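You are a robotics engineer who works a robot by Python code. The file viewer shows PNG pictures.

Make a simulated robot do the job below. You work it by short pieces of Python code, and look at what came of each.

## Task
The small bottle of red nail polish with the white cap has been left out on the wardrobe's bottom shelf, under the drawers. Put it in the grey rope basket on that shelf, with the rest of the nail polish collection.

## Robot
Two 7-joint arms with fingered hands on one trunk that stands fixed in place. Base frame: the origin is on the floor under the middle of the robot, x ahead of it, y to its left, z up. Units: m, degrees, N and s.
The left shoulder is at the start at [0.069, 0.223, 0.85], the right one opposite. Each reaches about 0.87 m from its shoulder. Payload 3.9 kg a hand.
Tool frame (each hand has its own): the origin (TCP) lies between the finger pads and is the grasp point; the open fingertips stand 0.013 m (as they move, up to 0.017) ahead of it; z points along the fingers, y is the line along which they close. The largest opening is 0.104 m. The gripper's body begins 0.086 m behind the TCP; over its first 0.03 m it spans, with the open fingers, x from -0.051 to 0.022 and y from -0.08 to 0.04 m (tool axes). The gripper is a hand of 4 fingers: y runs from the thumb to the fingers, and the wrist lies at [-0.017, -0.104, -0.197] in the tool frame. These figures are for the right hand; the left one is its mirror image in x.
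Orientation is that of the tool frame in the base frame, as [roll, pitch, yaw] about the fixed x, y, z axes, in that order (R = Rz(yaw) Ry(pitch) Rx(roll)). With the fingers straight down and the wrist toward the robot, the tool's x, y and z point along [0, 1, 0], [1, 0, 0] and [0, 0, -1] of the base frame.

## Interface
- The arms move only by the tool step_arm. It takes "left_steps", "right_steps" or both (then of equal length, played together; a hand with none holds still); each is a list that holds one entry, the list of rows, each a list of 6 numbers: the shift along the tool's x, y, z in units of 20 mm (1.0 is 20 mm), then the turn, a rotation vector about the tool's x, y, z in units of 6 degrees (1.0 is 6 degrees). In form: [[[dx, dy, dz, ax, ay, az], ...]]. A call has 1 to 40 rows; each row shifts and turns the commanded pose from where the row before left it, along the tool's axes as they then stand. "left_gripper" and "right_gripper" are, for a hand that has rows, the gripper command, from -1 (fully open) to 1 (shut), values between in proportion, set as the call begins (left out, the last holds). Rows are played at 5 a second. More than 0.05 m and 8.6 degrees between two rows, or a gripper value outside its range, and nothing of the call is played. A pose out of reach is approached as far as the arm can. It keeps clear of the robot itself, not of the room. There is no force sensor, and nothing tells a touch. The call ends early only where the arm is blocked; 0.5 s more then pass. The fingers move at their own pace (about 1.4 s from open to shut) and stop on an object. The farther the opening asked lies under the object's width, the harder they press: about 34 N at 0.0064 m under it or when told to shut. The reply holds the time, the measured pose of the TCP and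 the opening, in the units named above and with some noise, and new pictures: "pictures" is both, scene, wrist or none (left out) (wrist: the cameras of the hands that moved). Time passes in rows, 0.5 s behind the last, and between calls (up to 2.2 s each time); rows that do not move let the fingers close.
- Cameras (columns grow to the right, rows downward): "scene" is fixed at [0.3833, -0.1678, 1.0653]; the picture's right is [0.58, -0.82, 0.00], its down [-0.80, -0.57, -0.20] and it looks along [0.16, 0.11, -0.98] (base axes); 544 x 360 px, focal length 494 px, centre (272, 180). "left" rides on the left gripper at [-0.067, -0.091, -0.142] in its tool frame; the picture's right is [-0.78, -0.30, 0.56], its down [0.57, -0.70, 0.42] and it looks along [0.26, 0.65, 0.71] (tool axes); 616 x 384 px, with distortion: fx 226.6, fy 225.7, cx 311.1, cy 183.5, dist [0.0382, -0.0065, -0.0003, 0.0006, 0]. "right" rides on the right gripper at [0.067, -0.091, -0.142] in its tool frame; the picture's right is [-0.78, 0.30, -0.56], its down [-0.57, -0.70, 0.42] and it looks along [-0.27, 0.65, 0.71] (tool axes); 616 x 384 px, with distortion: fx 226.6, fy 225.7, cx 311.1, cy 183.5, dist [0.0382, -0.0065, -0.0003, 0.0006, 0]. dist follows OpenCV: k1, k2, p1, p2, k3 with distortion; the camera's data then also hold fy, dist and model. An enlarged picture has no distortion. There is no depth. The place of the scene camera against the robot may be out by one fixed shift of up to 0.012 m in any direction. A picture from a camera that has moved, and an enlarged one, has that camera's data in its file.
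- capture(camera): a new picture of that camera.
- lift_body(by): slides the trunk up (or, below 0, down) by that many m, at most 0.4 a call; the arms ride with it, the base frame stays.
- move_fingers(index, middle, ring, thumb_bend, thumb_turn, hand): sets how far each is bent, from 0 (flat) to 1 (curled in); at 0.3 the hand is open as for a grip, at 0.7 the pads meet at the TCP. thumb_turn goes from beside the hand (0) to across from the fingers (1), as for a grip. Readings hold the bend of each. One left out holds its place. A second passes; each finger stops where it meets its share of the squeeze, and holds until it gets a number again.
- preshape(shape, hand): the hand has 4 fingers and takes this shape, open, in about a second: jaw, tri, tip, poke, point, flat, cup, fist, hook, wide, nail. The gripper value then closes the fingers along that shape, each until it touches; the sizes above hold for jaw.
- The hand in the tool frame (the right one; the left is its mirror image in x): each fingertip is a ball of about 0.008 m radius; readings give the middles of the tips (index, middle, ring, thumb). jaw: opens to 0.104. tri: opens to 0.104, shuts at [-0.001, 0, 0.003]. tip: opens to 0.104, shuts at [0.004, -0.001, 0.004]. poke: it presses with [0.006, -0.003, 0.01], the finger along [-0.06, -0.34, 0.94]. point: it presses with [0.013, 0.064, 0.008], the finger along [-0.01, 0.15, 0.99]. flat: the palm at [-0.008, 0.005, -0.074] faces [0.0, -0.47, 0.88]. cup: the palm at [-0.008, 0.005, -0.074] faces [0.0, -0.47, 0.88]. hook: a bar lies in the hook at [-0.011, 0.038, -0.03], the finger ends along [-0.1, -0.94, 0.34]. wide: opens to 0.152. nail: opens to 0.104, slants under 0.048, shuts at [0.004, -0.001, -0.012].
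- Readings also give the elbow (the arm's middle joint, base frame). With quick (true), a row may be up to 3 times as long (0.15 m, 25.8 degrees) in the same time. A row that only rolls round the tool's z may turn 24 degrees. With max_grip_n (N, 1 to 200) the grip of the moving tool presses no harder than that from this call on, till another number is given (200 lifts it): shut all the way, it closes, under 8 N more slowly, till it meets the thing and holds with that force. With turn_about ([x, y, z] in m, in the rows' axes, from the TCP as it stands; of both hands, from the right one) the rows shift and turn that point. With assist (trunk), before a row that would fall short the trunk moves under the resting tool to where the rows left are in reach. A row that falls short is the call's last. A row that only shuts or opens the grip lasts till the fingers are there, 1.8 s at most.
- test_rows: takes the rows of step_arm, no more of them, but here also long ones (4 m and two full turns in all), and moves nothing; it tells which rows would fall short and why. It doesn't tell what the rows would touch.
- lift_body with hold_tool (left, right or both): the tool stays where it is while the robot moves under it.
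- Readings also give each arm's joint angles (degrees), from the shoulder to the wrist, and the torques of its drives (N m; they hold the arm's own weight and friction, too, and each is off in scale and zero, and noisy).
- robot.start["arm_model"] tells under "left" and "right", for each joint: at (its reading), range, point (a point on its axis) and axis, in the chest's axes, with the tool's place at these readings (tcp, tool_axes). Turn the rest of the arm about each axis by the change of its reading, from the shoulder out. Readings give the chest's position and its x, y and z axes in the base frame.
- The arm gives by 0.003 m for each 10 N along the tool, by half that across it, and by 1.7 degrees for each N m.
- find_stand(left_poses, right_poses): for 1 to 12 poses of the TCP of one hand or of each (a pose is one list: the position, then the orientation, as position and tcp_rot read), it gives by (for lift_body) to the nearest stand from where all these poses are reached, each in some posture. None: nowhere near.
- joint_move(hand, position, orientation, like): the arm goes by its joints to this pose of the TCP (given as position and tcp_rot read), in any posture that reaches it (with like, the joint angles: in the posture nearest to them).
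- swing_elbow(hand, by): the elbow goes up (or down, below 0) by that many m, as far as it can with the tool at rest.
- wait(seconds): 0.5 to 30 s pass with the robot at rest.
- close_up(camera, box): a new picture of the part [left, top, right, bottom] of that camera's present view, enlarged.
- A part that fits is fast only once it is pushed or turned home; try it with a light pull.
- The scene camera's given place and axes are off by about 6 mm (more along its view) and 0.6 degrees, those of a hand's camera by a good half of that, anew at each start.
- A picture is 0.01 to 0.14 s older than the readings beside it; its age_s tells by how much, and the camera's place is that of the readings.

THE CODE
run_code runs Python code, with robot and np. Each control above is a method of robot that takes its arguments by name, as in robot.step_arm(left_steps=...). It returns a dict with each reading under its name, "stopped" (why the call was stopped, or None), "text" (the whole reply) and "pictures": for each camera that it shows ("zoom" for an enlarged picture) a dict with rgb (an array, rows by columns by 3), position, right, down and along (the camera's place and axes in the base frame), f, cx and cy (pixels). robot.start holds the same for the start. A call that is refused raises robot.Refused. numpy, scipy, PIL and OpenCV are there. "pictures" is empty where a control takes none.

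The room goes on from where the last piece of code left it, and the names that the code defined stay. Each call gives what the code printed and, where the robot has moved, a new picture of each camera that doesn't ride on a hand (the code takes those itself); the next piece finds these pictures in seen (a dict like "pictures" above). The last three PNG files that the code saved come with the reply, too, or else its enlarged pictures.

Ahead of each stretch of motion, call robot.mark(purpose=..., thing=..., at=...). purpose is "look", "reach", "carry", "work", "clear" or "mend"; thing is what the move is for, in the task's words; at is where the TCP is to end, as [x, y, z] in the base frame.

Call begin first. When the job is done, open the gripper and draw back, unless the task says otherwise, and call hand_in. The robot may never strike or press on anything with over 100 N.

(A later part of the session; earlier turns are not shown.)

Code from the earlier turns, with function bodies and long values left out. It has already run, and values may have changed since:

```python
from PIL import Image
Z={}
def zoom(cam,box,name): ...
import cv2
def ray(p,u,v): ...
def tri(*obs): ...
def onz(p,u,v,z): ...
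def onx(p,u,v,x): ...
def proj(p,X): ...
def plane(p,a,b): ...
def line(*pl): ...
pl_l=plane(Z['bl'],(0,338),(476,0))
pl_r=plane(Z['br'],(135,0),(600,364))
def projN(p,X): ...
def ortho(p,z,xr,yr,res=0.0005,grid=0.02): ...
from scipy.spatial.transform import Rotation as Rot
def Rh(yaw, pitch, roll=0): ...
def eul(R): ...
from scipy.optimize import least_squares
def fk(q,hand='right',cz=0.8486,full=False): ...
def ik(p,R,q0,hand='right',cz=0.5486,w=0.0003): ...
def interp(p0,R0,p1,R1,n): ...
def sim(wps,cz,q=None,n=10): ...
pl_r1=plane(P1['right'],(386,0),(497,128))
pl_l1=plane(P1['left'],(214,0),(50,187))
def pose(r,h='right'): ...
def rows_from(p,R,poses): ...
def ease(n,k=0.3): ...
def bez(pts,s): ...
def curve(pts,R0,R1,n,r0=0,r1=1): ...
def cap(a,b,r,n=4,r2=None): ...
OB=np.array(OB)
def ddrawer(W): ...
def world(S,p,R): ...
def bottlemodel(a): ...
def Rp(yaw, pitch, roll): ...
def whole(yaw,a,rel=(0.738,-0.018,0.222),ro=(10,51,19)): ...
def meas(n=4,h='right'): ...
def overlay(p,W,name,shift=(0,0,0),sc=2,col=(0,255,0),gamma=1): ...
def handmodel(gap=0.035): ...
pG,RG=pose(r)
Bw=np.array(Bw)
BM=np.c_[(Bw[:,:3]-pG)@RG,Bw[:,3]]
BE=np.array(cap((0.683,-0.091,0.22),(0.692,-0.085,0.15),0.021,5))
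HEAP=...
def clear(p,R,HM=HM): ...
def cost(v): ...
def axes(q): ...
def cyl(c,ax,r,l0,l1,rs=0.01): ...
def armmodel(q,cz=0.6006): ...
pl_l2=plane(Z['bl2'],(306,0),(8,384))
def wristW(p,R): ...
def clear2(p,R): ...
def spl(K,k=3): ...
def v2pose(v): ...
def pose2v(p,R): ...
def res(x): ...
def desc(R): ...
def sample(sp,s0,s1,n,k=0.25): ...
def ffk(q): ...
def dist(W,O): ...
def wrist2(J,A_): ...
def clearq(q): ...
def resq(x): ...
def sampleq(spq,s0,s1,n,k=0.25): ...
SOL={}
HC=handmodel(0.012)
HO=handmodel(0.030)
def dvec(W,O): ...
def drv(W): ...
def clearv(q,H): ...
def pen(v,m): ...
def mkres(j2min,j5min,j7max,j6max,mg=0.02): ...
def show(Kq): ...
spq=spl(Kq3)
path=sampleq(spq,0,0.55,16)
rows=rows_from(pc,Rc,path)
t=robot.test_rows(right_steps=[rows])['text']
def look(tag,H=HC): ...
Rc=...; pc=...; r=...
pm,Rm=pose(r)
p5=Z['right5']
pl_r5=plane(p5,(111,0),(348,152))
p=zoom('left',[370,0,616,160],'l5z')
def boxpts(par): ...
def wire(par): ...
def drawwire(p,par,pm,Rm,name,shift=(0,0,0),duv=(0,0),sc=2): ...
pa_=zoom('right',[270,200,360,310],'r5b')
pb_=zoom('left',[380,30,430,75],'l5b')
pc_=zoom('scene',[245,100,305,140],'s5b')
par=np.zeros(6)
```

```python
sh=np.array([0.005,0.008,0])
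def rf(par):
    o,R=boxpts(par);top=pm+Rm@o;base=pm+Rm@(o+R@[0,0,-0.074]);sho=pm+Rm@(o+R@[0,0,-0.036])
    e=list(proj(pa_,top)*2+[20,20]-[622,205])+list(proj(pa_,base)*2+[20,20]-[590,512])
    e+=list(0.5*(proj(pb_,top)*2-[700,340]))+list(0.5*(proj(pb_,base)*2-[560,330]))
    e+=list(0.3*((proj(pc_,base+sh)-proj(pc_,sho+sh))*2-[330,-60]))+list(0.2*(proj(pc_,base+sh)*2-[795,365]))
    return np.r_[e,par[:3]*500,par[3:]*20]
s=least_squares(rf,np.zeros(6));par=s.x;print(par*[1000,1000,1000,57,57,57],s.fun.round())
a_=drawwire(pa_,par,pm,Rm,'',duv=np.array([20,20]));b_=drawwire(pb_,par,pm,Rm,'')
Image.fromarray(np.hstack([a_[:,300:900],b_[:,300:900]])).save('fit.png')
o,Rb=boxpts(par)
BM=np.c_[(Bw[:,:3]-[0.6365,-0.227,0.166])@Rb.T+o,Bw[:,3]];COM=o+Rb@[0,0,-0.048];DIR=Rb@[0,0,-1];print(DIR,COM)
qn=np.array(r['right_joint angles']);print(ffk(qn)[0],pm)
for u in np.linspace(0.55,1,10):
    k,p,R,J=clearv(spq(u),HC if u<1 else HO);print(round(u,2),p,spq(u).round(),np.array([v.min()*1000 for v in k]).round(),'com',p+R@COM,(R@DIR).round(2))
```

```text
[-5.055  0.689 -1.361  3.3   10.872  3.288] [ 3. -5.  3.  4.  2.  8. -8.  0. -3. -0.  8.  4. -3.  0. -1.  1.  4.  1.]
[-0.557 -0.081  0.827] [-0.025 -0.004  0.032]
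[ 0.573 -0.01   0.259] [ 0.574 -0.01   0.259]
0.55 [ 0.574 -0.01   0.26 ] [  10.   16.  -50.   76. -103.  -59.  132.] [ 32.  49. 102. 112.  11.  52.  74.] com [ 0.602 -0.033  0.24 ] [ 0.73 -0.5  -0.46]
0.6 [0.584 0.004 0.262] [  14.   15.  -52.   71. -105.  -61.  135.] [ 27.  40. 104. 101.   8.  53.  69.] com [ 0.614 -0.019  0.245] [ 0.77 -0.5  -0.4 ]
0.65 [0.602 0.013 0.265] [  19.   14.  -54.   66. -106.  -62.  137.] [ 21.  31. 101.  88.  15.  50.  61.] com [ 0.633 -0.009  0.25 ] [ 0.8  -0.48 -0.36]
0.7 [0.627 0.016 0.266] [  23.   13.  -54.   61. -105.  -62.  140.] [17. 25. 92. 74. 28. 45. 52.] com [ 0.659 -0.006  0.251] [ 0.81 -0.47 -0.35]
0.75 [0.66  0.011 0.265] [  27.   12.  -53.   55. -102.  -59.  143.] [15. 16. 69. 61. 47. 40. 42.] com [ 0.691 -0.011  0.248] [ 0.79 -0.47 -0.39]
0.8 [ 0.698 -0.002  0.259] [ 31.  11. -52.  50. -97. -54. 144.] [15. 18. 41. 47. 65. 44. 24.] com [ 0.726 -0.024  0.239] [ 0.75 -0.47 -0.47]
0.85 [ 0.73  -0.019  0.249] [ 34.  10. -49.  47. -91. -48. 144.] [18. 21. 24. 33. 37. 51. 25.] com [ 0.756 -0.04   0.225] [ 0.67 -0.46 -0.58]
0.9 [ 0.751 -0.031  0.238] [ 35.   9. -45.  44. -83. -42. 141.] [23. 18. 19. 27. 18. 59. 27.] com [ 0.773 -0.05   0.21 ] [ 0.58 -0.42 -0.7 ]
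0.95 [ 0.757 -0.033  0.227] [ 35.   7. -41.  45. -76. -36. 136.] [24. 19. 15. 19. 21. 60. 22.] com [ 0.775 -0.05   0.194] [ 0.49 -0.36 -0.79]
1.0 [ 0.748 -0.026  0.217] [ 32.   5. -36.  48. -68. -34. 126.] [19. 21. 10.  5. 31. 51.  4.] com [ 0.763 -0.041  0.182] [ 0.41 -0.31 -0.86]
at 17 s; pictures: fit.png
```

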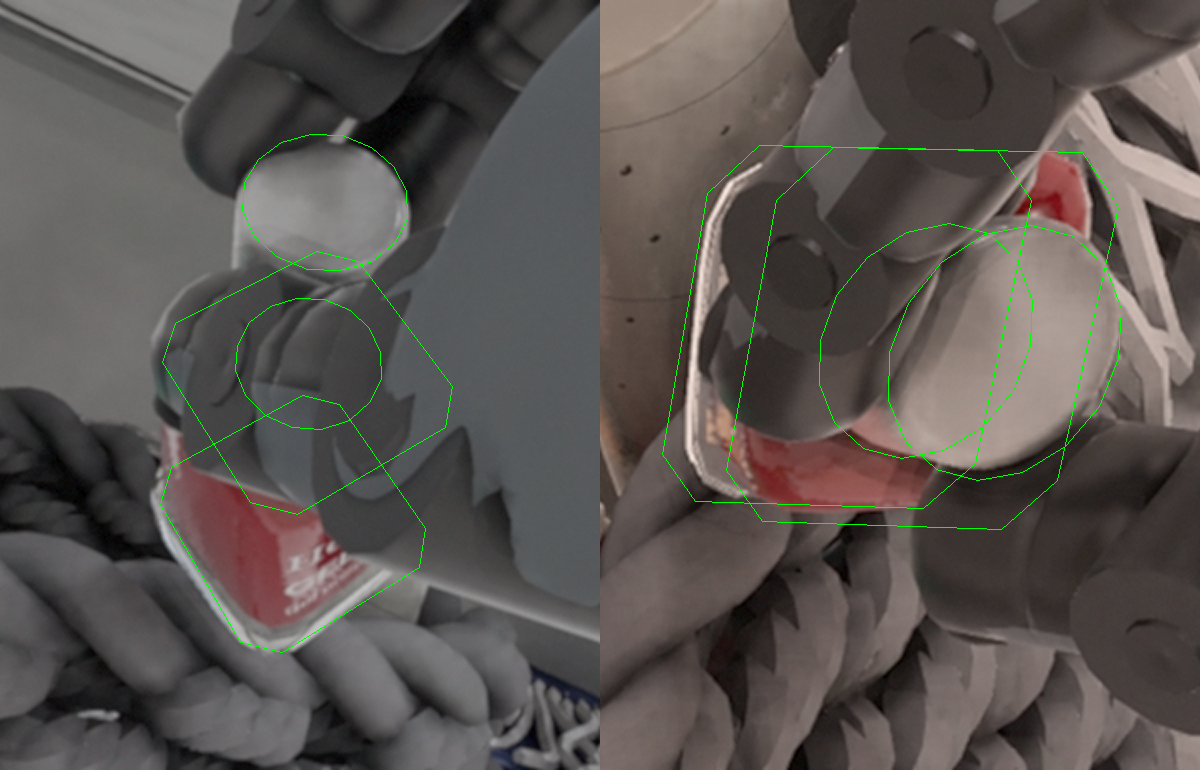

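```python
def adj(u):
    p,R=ffk(spq(u))[:2]
    dz=np.interp(u,[0.55,0.58,0.63,0.70,0.8,1],[0,0.005,0.004,0,-0.001,0])
    dx=np.interp(u,[0.8,0.9,0.95,1],[0,-0.004,-0.006,0])
    return p+[dx,0,dz],R
def samplef(f,s0,s1,n,k=0.25):
    us=np.linspace(s0,s1,150);F=[f(u) for u in us]
    L=np.r_[0,np.cumsum([np.hypot(np.linalg.norm(b[0]-a[0]),0.2*Rot.from_matrix(a[1].T@b[1]).magnitude()) for a,b in zip(F,F[1:])])]
    return [f(np.interp(e*L[-1],L,us)) for e in ease(n,k)]
path=samplef(adj,0.55,0.945,18)
q=qn.copy();mins=[]
for p,R in path:
    q,e=ik(p,R,q,cz=0.6009);k=[v.min()*1000 for v in clearv(q,HC)[0]];mins.append(k);print(p,q.round(),np.round(k),round(ddrawer(armmodel(q))*1000))
rows=rows_from(pc,Rc,path)
print((np.linalg.norm(np.array(rows)[:,:3],axis=1)*20).round(),(np.linalg.norm(np.array(rows)[:,3:],axis=1)*6).round(1))
t=robot.test_rows(right_steps=[rows])['text'];print(t)
if t.startswith('every') and np.min(mins)>9.5:
    r=robot.step_arm(right_steps=[rows]);pc,Rc=path[-1];look('6')
```

```text
[ 0.575 -0.007  0.261] [ 26.  24. -72.  76. -81. -75. 132.] [ 30.  48. 103. 111.  12.  53.  74.] 217
[ 0.578 -0.002  0.265] [ 27.  24. -73.  75. -81. -75. 132.] [ 26.  47. 105. 109.  12.  55.  75.] 214
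[0.585 0.005 0.267] [ 28.  23. -73.  72. -83. -75. 133.] [ 22.  43. 106. 103.  12.  55.  73.] 209
[0.598 0.012 0.268] [ 30.  21. -74.  68. -84. -75. 135.] [ 18.  36. 104.  93.  16.  52.  66.] 200
[0.615 0.016 0.267] [ 33.  20. -74.  63. -84. -74. 138.] [17. 28. 98. 81. 23. 48. 57.] 186
[0.633 0.016 0.266] [ 34.  18. -73.  60. -84. -72. 140.] [16. 23. 88. 71. 31. 44. 50.] 171
[0.65  0.014 0.265] [ 36.  18. -73.  57. -83. -70. 142.] [15. 19. 76. 65. 40. 41. 44.] 155
[0.667 0.01  0.263] [ 37.  17. -72.  55. -81. -68. 143.] [15. 14. 64. 58. 50. 40. 38.] 139
[0.682 0.004 0.261] [ 38.  17. -71.  52. -80. -65. 144.] [16. 14. 52. 52. 57. 41. 29.] 124
[ 0.697 -0.002  0.258] [ 39.  16. -70.  51. -78. -63. 145.] [16. 16. 41. 46. 64. 43. 23.] 110
[ 0.71  -0.008  0.255] [ 40.  16. -69.  49. -76. -60. 145.] [17. 21. 33. 41. 57. 45. 22.] 95
[ 0.722 -0.015  0.251] [ 41.  16. -68.  48. -74. -57. 145.] [18. 24. 26. 35. 45. 47. 23.] 81
[ 0.733 -0.021  0.247] [ 41.  16. -66.  48. -71. -55. 145.] [19. 20. 21. 32. 35. 51. 24.] 68
[ 0.742 -0.027  0.242] [ 41.  16. -65.  47. -68. -52. 144.] [21. 19. 19. 29. 26. 54. 24.] 54
[ 0.748 -0.031  0.237] [ 41.  15. -63.  47. -65. -49. 143.] [24. 18. 17. 25. 22. 56. 24.] 43
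[ 0.751 -0.033  0.233] [ 41.  15. -62.  47. -62. -47. 141.] [26. 19. 15. 22. 21. 56. 22.] 35
[ 0.752 -0.033  0.23 ] [ 41.  15. -61.  48. -60. -46. 140.] [28. 19. 13. 20. 23. 56. 20.] 31
[ 0.752 -0.033  0.228] [ 41.  15. -61.  48. -58. -45. 139.] [29. 20. 12. 18. 25. 55. 18.] 29
[ 4.  7. 10. 15. 17. 18. 18. 17. 17. 16. 15. 14. 13. 12.  9.  5.  3.  2.] [0.9 1.5 2.2 2.2 1.1 0.4 1.1 1.6 2.1 2.4 2.8 3.1 3.5 3.9 4.  3.3 2.3 1.3]
every row is in reach
right fingertips at the last pose, as now bent (base frame): [[0.761, -0.028, 0.234], [0.761, -0.047, 0.23], [0.698, -0.07, 0.258], [0.742, -0.029, 0.216]]
meas [ 0.751 -0.033  0.228] cmd [ 0.752 -0.033  0.228] rot err [ 0.1 -0.2  0.1] [39.9, 14.8, -58.9, 48.4, -60.1, -44.3, 139.0] 0.0101 [[0.0069, 0.008, 0.0024], [-0.0105, 0.0126, 0.0031], [-0.0296, -0.0035, -0.0645], [-0.0001, -0.0159, 0.0032]] [0.0005, -0.0002, 0.601] None
at 20 s; pictures: scene, left6.png, right6.png
```

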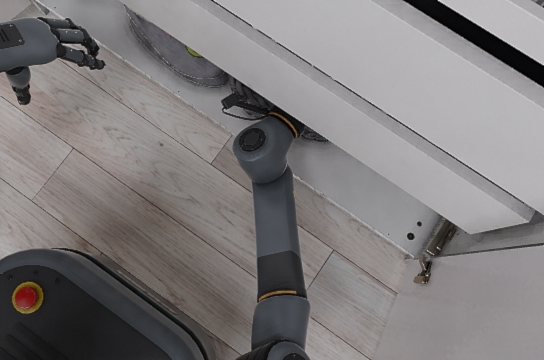

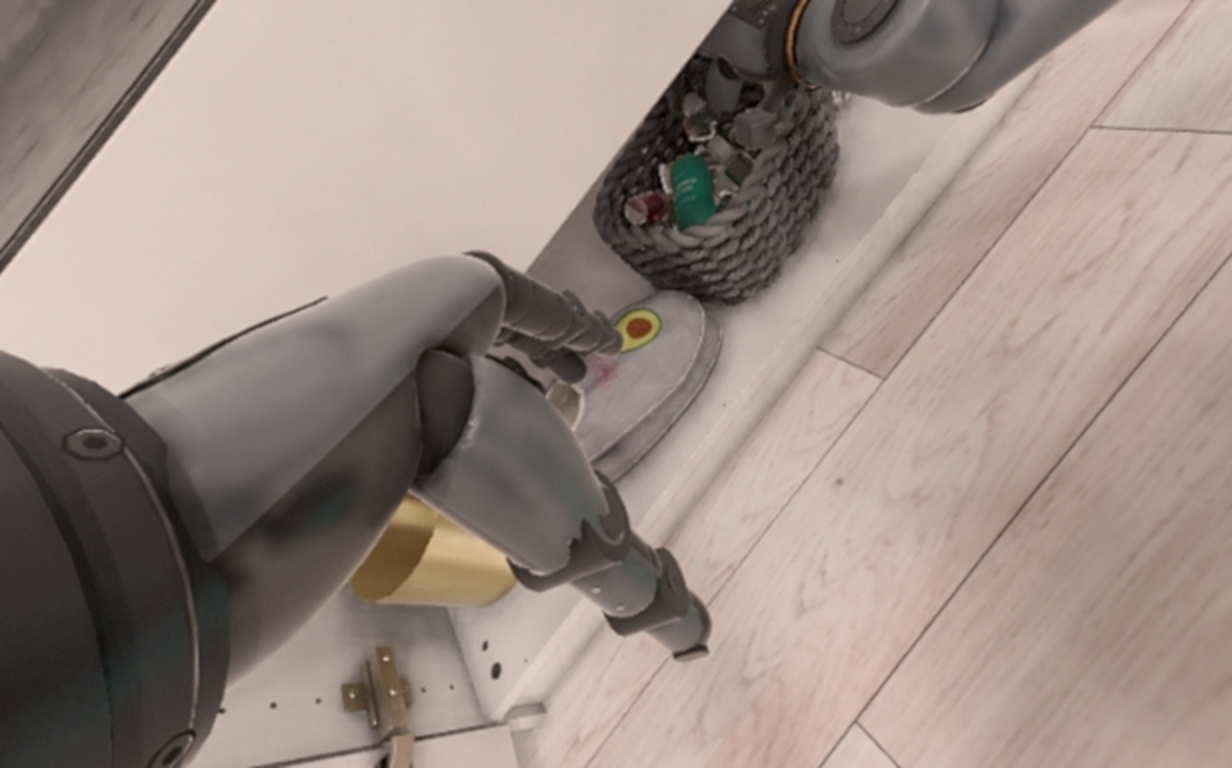

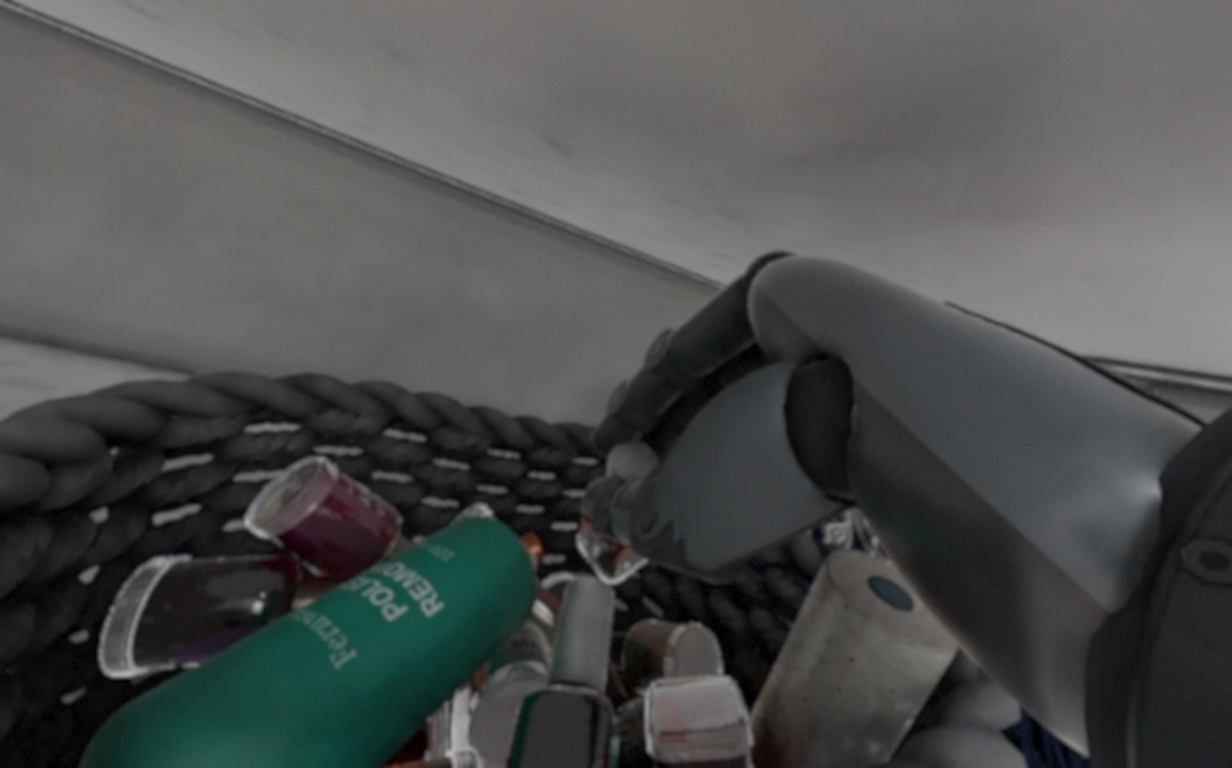

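```python
pm,Rm=pose(r);qn=np.array(r['right_joint angles'])
p=zoom('right',[230,205,440,384],'r6z');Image.fromarray(drawwire(p,par,pm,Rm,'',duv=np.array([11,11]))).save('r6z.png')
p2=zoom('left',[310,15,400,100],'l6z');Image.fromarray(drawwire(p2,par,pm,Rm,'')).save('l6z.png')
overlay(p,np.vstack([HEAP,BE]),'ov.png',gamma=0.6)
```

```text
r6z (385, 616, 3) {'position': array([0.592, 0.035, 0.283]), 'right': array([-0.286, -0.906,  0.31 ]), 'down': array([-0.212, -0.256, -0.943]), 'along': array([ 0.934, -0.336, -0.119]), 'f': 498.2, 'cx': 256.8, 'cy': -47.0, 'age_s': 0.117}
l6z (385, 616, 3) {'position': array([0.336, 0.222, 0.489]), 'right': array([-0.561, -0.611, -0.559]), 'down': array([-0.438,  0.792, -0.426]), 'along': array([ 0.703,  0.005, -0.711]), 'f': 1051.1, 'cx': 106.7, 'cy': 769.5, 'age_s': 0.116}
at 20 s; pictures: r6z.png, l6z.png, ov.png
```

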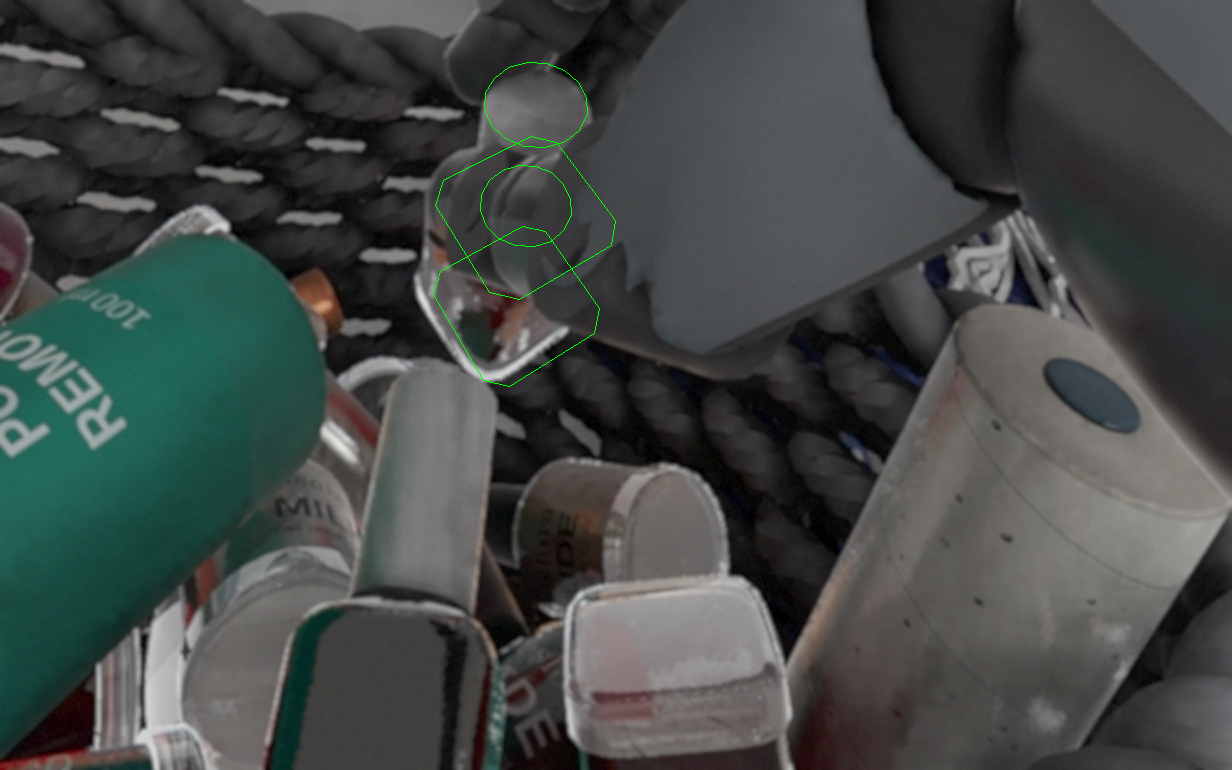

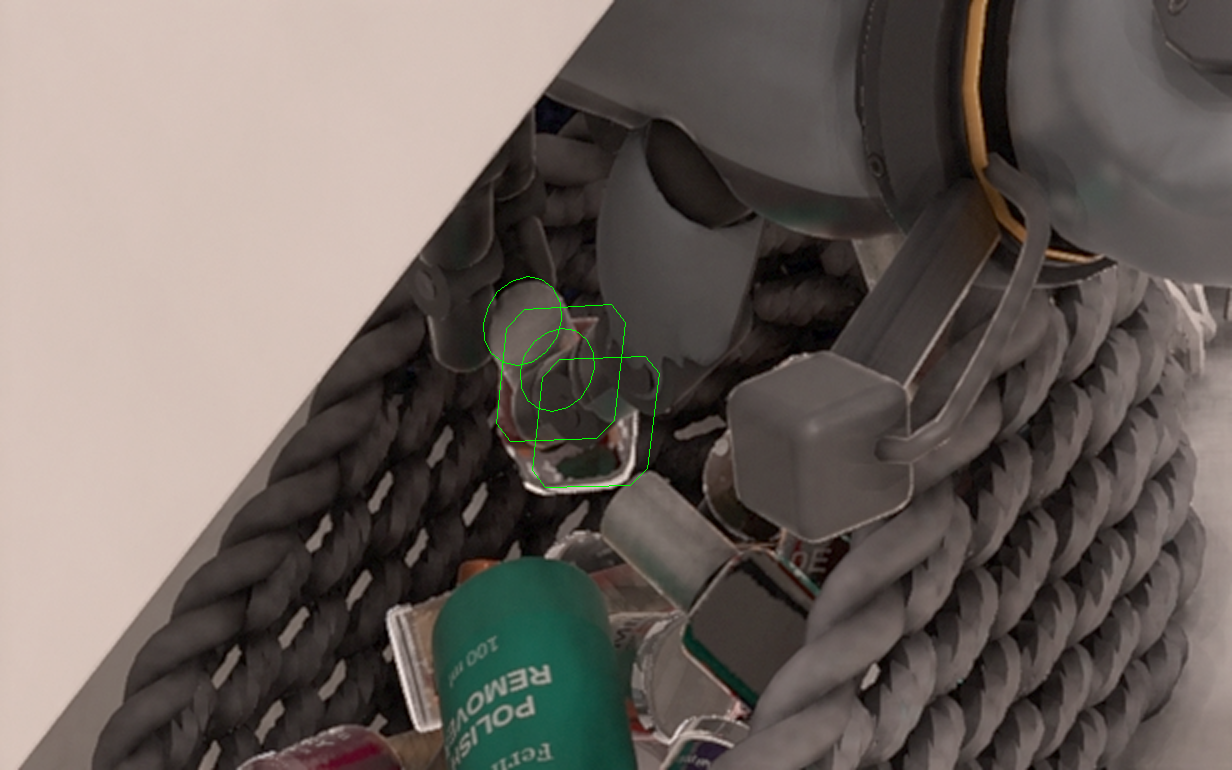

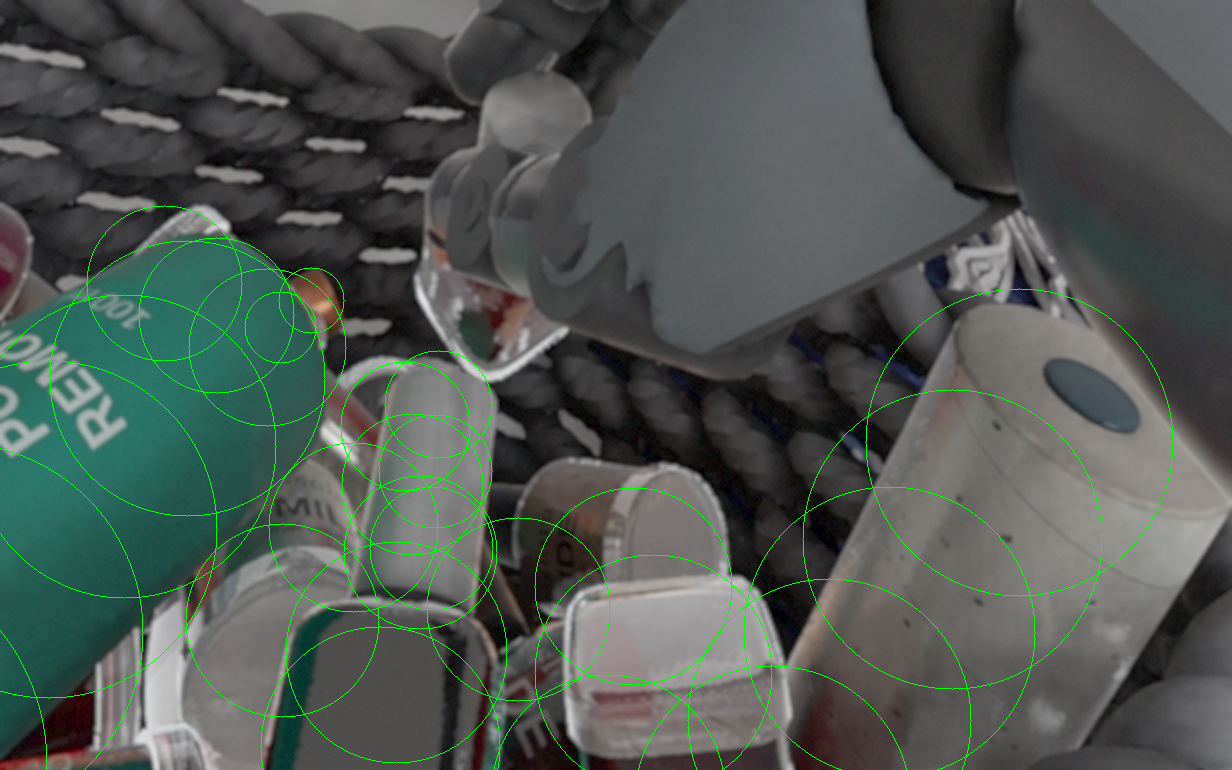

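```python
a=Z['r6z'];l=Z['l6z'];b=Z['bl2']
def A2(u,v): return (a,(u-8)/2,(v-8)/2)
print('blue',tri(A2(1092,395),(b,397,56),(Z['bl1'],405,33)))
print('dark ring top',tri(A2(385,360),(l,295,267),(Z['bl1b'],412,142)))
print('nude base',tri(A2(680,520),(b,362,166)))
print('white tip',tri(A2(440,378),(l,314,248)))
print('milk M',tri(A2(295,508),(l,313,316)))
print('invert',tri(A2(670,645),(b,375,183)))
print('orange',tri(A2(320,295),(l,238,284),(Z['bl1'],269,201)))
# beige axis from silhouette centre lines
n1,c1=plane(a,((1092-8)/2,(400-8)/2),((925-8)/2,(720-8)/2));n2,c2=plane(b,(399,58),(416,140))
axb=np.cross(n1,n2);axb/=np.linalg.norm(axb);axb*=np.sign(axb[2]);print(axb)
ctr=tri(A2(1092,395),(b,397,56),(Z['bl1'],405,33))[0]
BE=np.array(cyl(ctr,axb,0.0195,-0.03,0.0,rs=0.004)+cap(ctr-0.018*axb,ctr-0.08*axb,0.019,4))
overlay(a,BE,'ov.png',gamma=0.6);overlay(b,BE,'ov2.png',gamma=0.6)
print([round(v.min()*1000) for v in clearv(qn,HC)[0]])
```

```text
blue (array([ 0.679, -0.089,  0.234]), [0.002, 0.0022, 0.0006])
dark ring top (array([ 0.81 , -0.054,  0.136]), [0.0083, 0.0047, 0.0037])
nude base (array([ 0.703, -0.057,  0.189]), [0.0004, 0.0004])
white tip (array([ 0.733, -0.028,  0.188]), [0.0011, 0.0011])
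milk M (array([ 0.73 , -0.009,  0.166]), [0.0014, 0.0014])
invert (array([ 0.68 , -0.044,  0.192]), [0.0001, 0.0001])
orange (array([ 0.806, -0.024,  0.158]), [0.0021, 0.0018, 0.0002])
[ 0.123 -0.292  0.949]
[29, 20, 11, 19, 25, 60, 19]
at 20 s; pictures: ov.png, ov2.png
```

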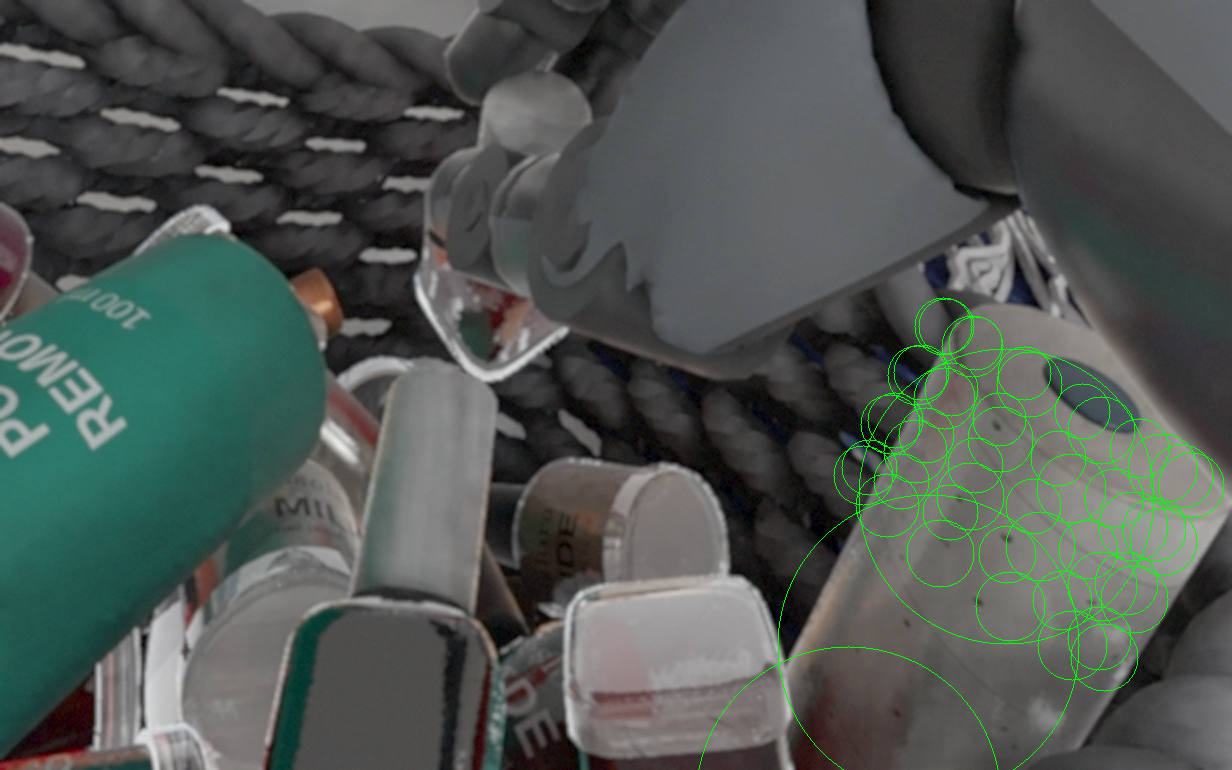

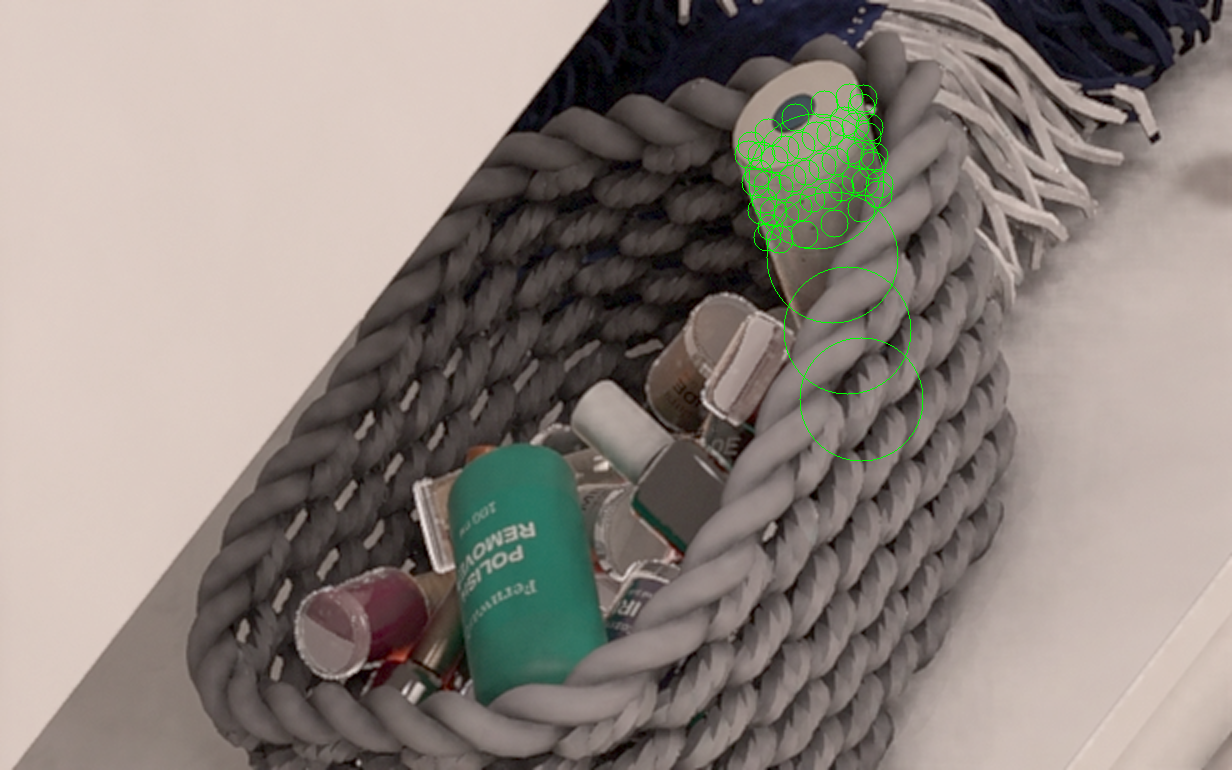

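```python
ob=[(a,(u-8)/2,(v-8)/2) for u,v in [(962,322),(1000,305),(1060,316),(1228,505),(1160,516),(1050,462),(975,385)]]+[(b,u/2,v/2) for u,v in [(735,140),(760,90),(820,60),(858,78),(852,115),(800,160),(760,168)]]+[(Z['bl1'],u,v) for u,v in [(367,60),(380,75),(420,62),(446,30),(385,20)]]
def rb(x):
    c=x[:3];n=np.array([x[3],x[4],1]);n/=np.linalg.norm(n);e=[]
    for p_,u,v in ob:
        o_,d_=ray(p_,u,v);X=o_+d_*((c-o_)@n)/(d_@n);e.append(np.linalg.norm(X-c)-x[5])
    return np.r_[e,(c-ctr)*0.3]
s=least_squares(rb,np.r_[ctr,-0.15,-0.27,0.018]);print(s.x,s.fun*1000)
ctr2=s.x[:3];axb=np.r_[s.x[3:5],1];axb/=np.linalg.norm(axb)
BE=np.array(cyl(ctr2,axb,s.x[5]+0.002,-0.03,0.001,rs=0.004)+cap(ctr2-0.018*axb,ctr2-0.08*axb,0.019,4))
HEAP=np.array(cap((0.675,0.05,0.165),(0.738,0.010,0.178),0.022,6)+cap((0.69,-0.018,0.170),(0.70,-0.021,0.172),0.015,2)+cap((0.71,-0.024,0.178),(0.73,-0.028,0.184),0.009,3)+cap((0.685,-0.047,0.18),(0.69,-0.05,0.15),0.016,2)+cap((0.712,-0.058,0.183),(0.728,-0.05,0.172),0.016,2)+cap((0.735,-0.046,0.167),(0.755,-0.04,0.152),0.009,3)+cap((0.803,-0.053,0.122),(0.76,-0.05,0.122),0.016,3)+cap((0.785,0.012,0.165),(0.775,-0.005,0.16),0.016,3)+cap((0.79,-0.015,0.155),(0.805,-0.024,0.153),0.008,2)+cap((0.75,-0.018,0.15),(0.725,-0.005,0.155),0.015,2)+cap((0.76,-0.022,0.148),(0.785,-0.035,0.138),0.009,3))
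overlay(a,np.vstack([BE,HEAP]),'ov.png',gamma=0.6)
print([round(v.min()*1000) for v in clearv(qn,HC)[0]])
def fin(x,mg):
    q=x;k,p,R,J=clearv(q,HO);com=p+R@COM
    return np.r_[[15*pen(v,m) for v,m in zip(k,mg)],1.0*(com[2]-0.15),0.3*(com[:2]-[0.77,-0.055]),0.0004*(q-qn),0.001*(q[1]-qn[1])]
for mg in ([0.014,0.012,0.008,0.005,0.012,0.01,0.001],[0.011,0.010,0.006,0.004,0.012,0.01,0.001]):
    s=least_squares(fin,qn,args=(mg,),x_scale=5)
    k,p,R,J=clearv(s.x,HO);print(s.x.round(),p,eul(R),[round(v.min()*1000) for v in k],'com',p+R@COM,'low',(world(BM,p,R)[:,2]-0.0075).min(),R@DIR,np.degrees(Rot.from_matrix(R@Rm.T).as_rotvec()))
    SOL[mg[0]]=(p,R,s.x)
```

```text
[ 0.68  -0.09   0.232 -0.211  0.126  0.016] [-1.426 -1.939 -1.013  2.478  2.129  1.173 -0.147  2.447  1.998  0.342 -1.08  -2.034 -1.38   0.947  0.034 -1.087 -1.155 -0.158 -0.127  0.301 -0.28  -0.52 ]
[29, 20, 14, 18, 25, 58, 16]
[ 40.  14. -54.  46. -53. -38. 137.] [ 0.764 -0.05   0.211] [142.96, -25.1, 79.56] [14, 15, 8, 5, 12, 57, 12] com [ 0.777 -0.064  0.175] low 0.14666289684155714 [ 0.389 -0.278 -0.878] [ 6.868  7.117 -1.253]
[ 40.  14. -56.  46. -53. -38. 140.] [ 0.763 -0.051  0.21 ] [142.51, -25.93, 79.19] [17, 12, 6, 4, 12, 57, 11] com [ 0.777 -0.064  0.174] low 0.14555742096559907 [ 0.395 -0.271 -0.878] [ 7.654  6.538 -1.734]
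at 20 s; pictures: ov.png
```

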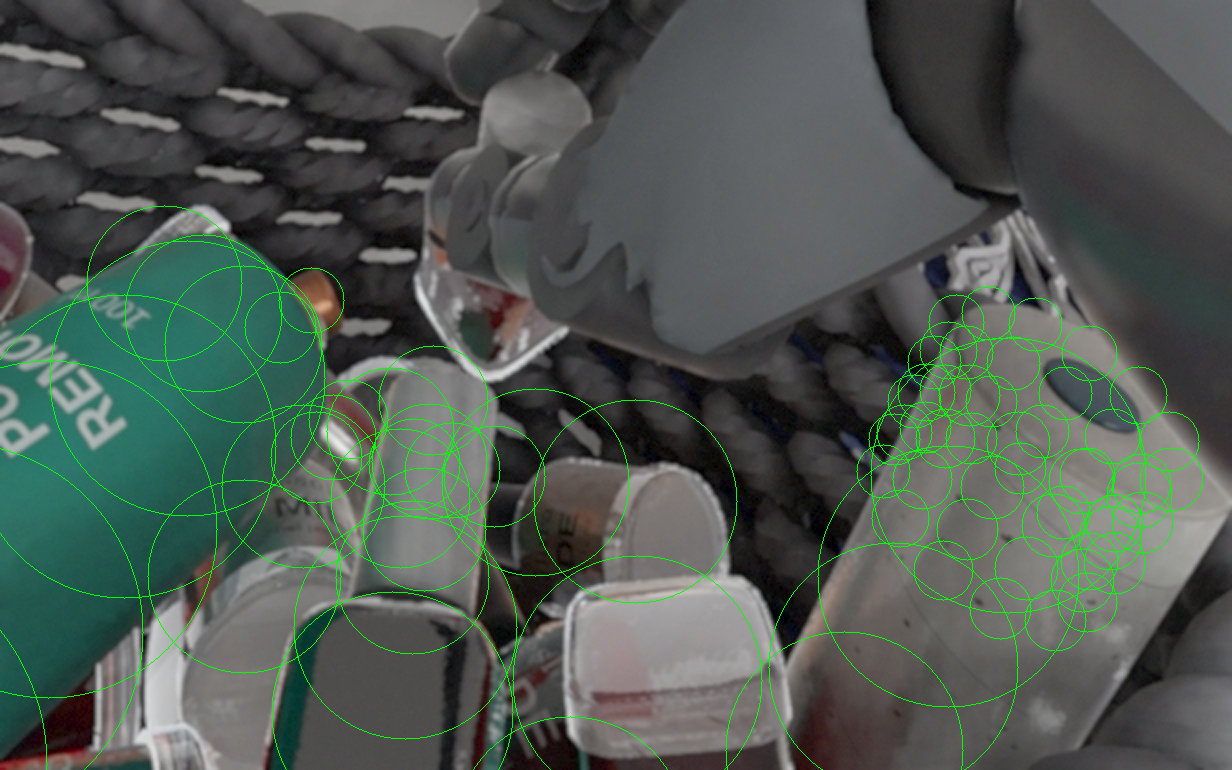

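```python
ax2=np.array([-0.15,-0.25,1]);ax2/=np.linalg.norm(ax2)
BE=np.array(cyl(np.array([0.681,-0.091,0.233]),ax2,0.019,-0.03,0.001,rs=0.004)+cap(ctr2-0.018*ax2,ctr2-0.08*ax2,0.019,4))
overlay(a,BE,'ov.png',gamma=0.6)
def fin(x,mg):
    q=x;k,p,R,J=clearv(q,HO);com=p+R@COM
    return np.r_[[15*pen(v,m) for v,m in zip(k,mg)],3*(k[6].min()-0.000),1.0*(com[2]-0.15),0.3*(com[:2]-[0.77,-0.05]),0.0004*(q-qn),0.001*(q[1]-qn[1])]
for i,x0 in enumerate((SOL[0.014][2],qn,ik(np.array([0.755,-0.035,0.213]),SOL[0.014][1],qn,cz=0.6009)[0])):
    s=least_squares(fin,x0,args=([0.014,0.012,0.008,0.005,0.012,0.01,-0.001],),x_scale=5)
    k,p,R,J=clearv(s.x,HO);print(round(s.cost*1e4,2),s.x.round(),p,eul(R),[round(v.min()*1000) for v in k],'com',p+R@COM,'low',(world(BM,p,R)[:,2]-0.0075).min().round(3),R@DIR,np.degrees(Rot.from_matrix(R@Rm.T).as_rotvec()))
    SOL[i]=(p,R,s.x)
```

```text
10.83 [ 40.  13. -54.  45. -53. -39. 138.] [ 0.765 -0.046  0.213] [142.81, -26.14, 78.09] [14, 15, 8, 5, 13, 56, 12] com [ 0.778 -0.06   0.177] low 0.148 [ 0.387 -0.274 -0.881] [ 7.962  6.703 -2.701]
7.2 [ 39.  14. -59.  49. -60. -44. 139.] [ 0.743 -0.022  0.22 ] [135.35, -19.7, 84.76] [37, 15, 9, 5, 32, 49, 1] com [ 0.761 -0.039  0.187] low 0.16 [ 0.493 -0.353 -0.795] [0.492 0.951 1.008]
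4.29 [ 40.  12. -55.  46. -51. -40. 137.] [ 0.758 -0.028  0.215] [143.95, -27.23, 78.23] [14, 18, 8, 5, 23, 56, 1] com [ 0.772 -0.041  0.178] low 0.149 [ 0.378 -0.249 -0.892] [ 9.182  7.553 -2.03 ]
at 20 s; pictures: ov.png
```

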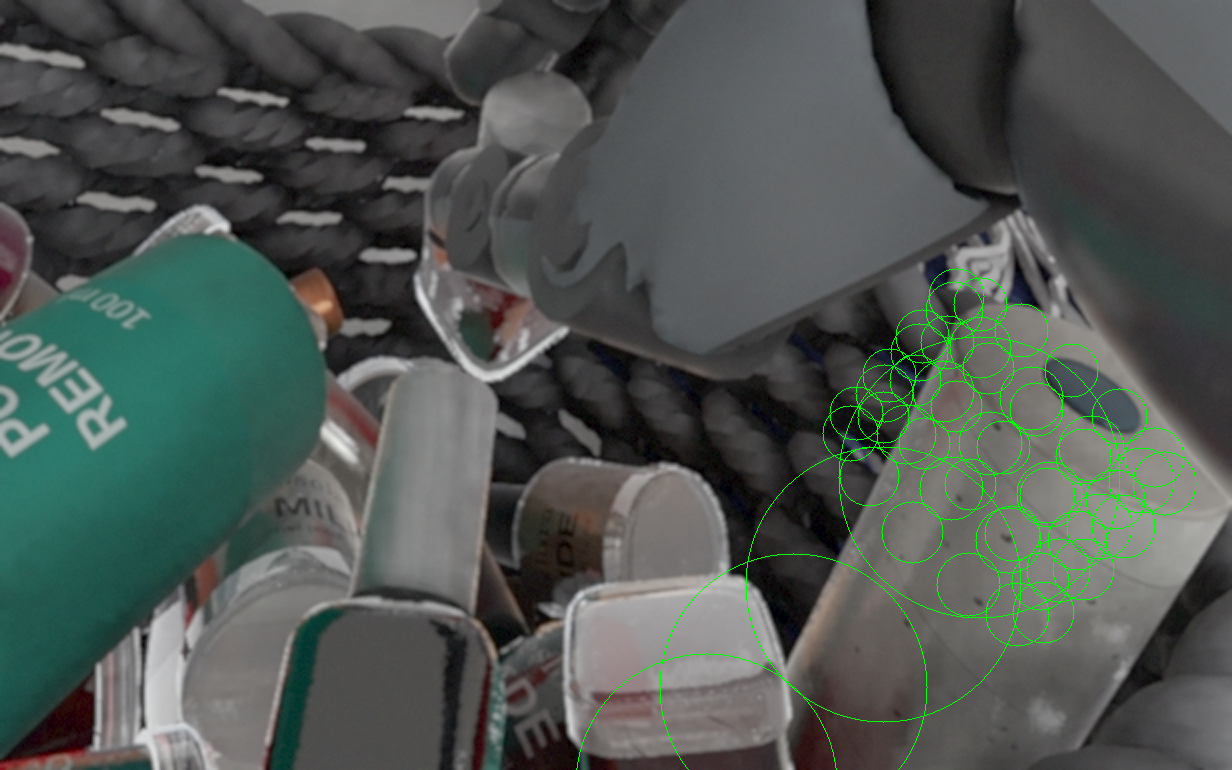

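```python
pT=np.array([0.757,-0.030,0.2148]);RT=Rot.from_rotvec(np.radians([8,6.3,-2])).as_matrix()@Rm
path=curve([pc,(pc+pT)/2+[0.002,0,0.001],pT],Rc,RT,6)
q=qn.copy();ok=True
for p,R in path:
    q,e=ik(p,R,q,cz=0.6009);k=[v.min()*1000 for v in clearv(q,HO)[0]];print(p,q.round(),np.round(k),round(ddrawer(armmodel(q))*1000))
    ok&=k[0]>12 and min(k[1:4])>3
rows=rows_from(pc,Rc,path)
t=robot.test_rows(right_steps=[rows])['text'];print(t,ok)
if t.startswith('every') and ok:
    robot.mark(purpose='carry',thing='small bottle of red nail polish',at=pT.tolist())
    r=robot.step_arm(right_steps=[rows]);pc,Rc=path[-1];look('7');pm,Rm=pose(r)
    p=zoom('right',[200,205,440,384],'r7z');Image.fromarray(drawwire(p,par,pm,Rm,'',duv=np.array([11,11]))).save('r7z.png')
    p2=zoom('left',[310,15,400,100],'l7z');Image.fromarray(drawwire(p2,par,pm,Rm,'')).save('l7z.png')
```

```text
[ 0.752 -0.033  0.227] [ 40.  14. -59.  48. -59. -44. 139.] [27. 19.  9.  9. 25. 54. 15.] 28
[ 0.754 -0.032  0.224] [ 40.  14. -58.  47. -58. -43. 139.] [25. 19.  9.  8. 23. 55. 12.] 25
[ 0.755 -0.031  0.222] [ 40.  13. -57.  47. -56. -42. 139.] [22. 18.  9.  6. 22. 55.  9.] 23
[ 0.756 -0.031  0.219] [ 40.  13. -56.  47. -55. -42. 138.] [20. 17.  9.  5. 22. 55.  6.] 21
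[ 0.757 -0.03   0.216] [ 40.  12. -56.  46. -53. -41. 138.] [19. 16.  8.  4. 22. 55.  3.] 19
[ 0.757 -0.03   0.215] [ 40.  12. -55.  46. -53. -41. 138.] [18. 16.  8.  3. 22. 55.  2.] 18
every row is in reach
right fingertips at the last pose, as now bent (base frame): [[0.766, -0.027, 0.22], [0.765, -0.045, 0.214], [0.705, -0.07, 0.245], [0.747, -0.023, 0.204]] False
at 20 s; pictures: scene
```

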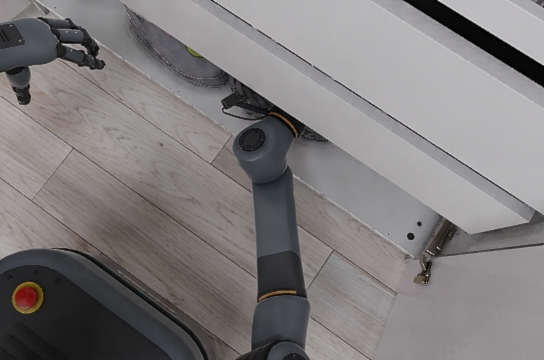

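```python
pT=np.array([0.758,-0.0295,0.2155]);RT=Rot.from_rotvec(np.radians([8.7,7,-2])).as_matrix()@Rm
path=curve([pc,(pc+pT)/2+[0.002,0,0.001],pT],Rc,RT,6)
HO=handmodel(0.028)
q=qn.copy();ok=True
for p,R in path:
    q,e=ik(p,R,q,cz=0.6009);k=[v.min()*1000 for v in clearv(q,HO)[0]];print(p,q.round(),np.round(k),round(ddrawer(armmodel(q))*1000))
    ok&=k[0]>12 and min(k[1:4])>4
rows=rows_from(pc,Rc,path)
t=robot.test_rows(right_steps=[rows])['text'];print(t,ok)
if t.startswith('every') and ok:
    robot.mark(purpose='carry',thing='small bottle of red nail polish',at=pT.tolist())
    r=robot.step_arm(right_steps=[rows]);pc,Rc=path[-1];look('7');pm,Rm=pose(r)
    p=zoom('right',[200,205,440,384],'r7z');Image.fromarray(drawwire(p,par,pm,Rm,'',duv=np.array([11,11]))).save('r7z.png')
    p2=zoom('left',[310,15,400,100],'l7z');Image.fromarray(drawwire(p2,par,pm,Rm,'')).save('l7z.png')
```

```text
[ 0.753 -0.033  0.227] [ 40.  14. -59.  48. -59. -44. 139.] [27. 20. 10. 10. 25. 54. 15.] 28
[ 0.754 -0.032  0.225] [ 40.  14. -58.  47. -58. -43. 139.] [24. 19. 10.  9. 23. 55. 12.] 24
[ 0.756 -0.031  0.222] [ 40.  13. -57.  47. -56. -42. 138.] [21. 19. 10.  8. 22. 56.  9.] 21
[ 0.757 -0.031  0.22 ] [ 40.  13. -56.  47. -54. -41. 138.] [18. 19. 10.  7. 21. 56.  6.] 18
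[ 0.758 -0.03   0.217] [ 40.  12. -55.  47. -52. -41. 138.] [16. 18.  9.  6. 22. 56.  3.] 16
[ 0.758 -0.029  0.215] [ 40.  12. -55.  47. -52. -40. 137.] [15. 18.  9.  5. 22. 56.  2.] 15
every row is in reach
right fingertips at the last pose, as now bent (base frame): [[0.767, -0.027, 0.221], [0.766, -0.044, 0.215], [0.706, -0.07, 0.246], [0.748, -0.022, 0.205]] True
meas [ 0.759 -0.03   0.215] cmd [ 0.758 -0.029  0.215] rot err [ 0.1 -0.2  0.1] [39.8, 12.3, -54.6, 46.8, -51.9, -40.1, 137.3] 0.0101 [[0.0069, 0.008, 0.0024], [-0.0105, 0.0126, 0.0031], [-0.0296, -0.0035, -0.0645], [-0.0001, -0.0159, 0.0032]] [0.0005, -0.0002, 0.601] None
r7z (385, 616, 3) {'position': array([0.609, 0.032, 0.299]), 'right': array([-0.287, -0.936,  0.204]), 'down': array([-0.332, -0.102, -0.938]), 'along': array([ 0.899, -0.337, -0.281]), 'f': 498.2, 'cx': 289.1, 'cy': -47.0, 'age_s': 0.114}
l7z (385, 616, 3) {'position': array([0.336, 0.222, 0.489]), 'right': array([-0.561, -0.611, -0.559]), 'down': array([-0.438,  0.792, -0.426]), 'along': array([ 0.703,  0.005, -0.711]), 'f': 1051.1, 'cx': 106.7, 'cy': 769.5, 'age_s': 0.113}
at 22 s; pictures: scene, right7.png, r7z.png, l7z.png
```

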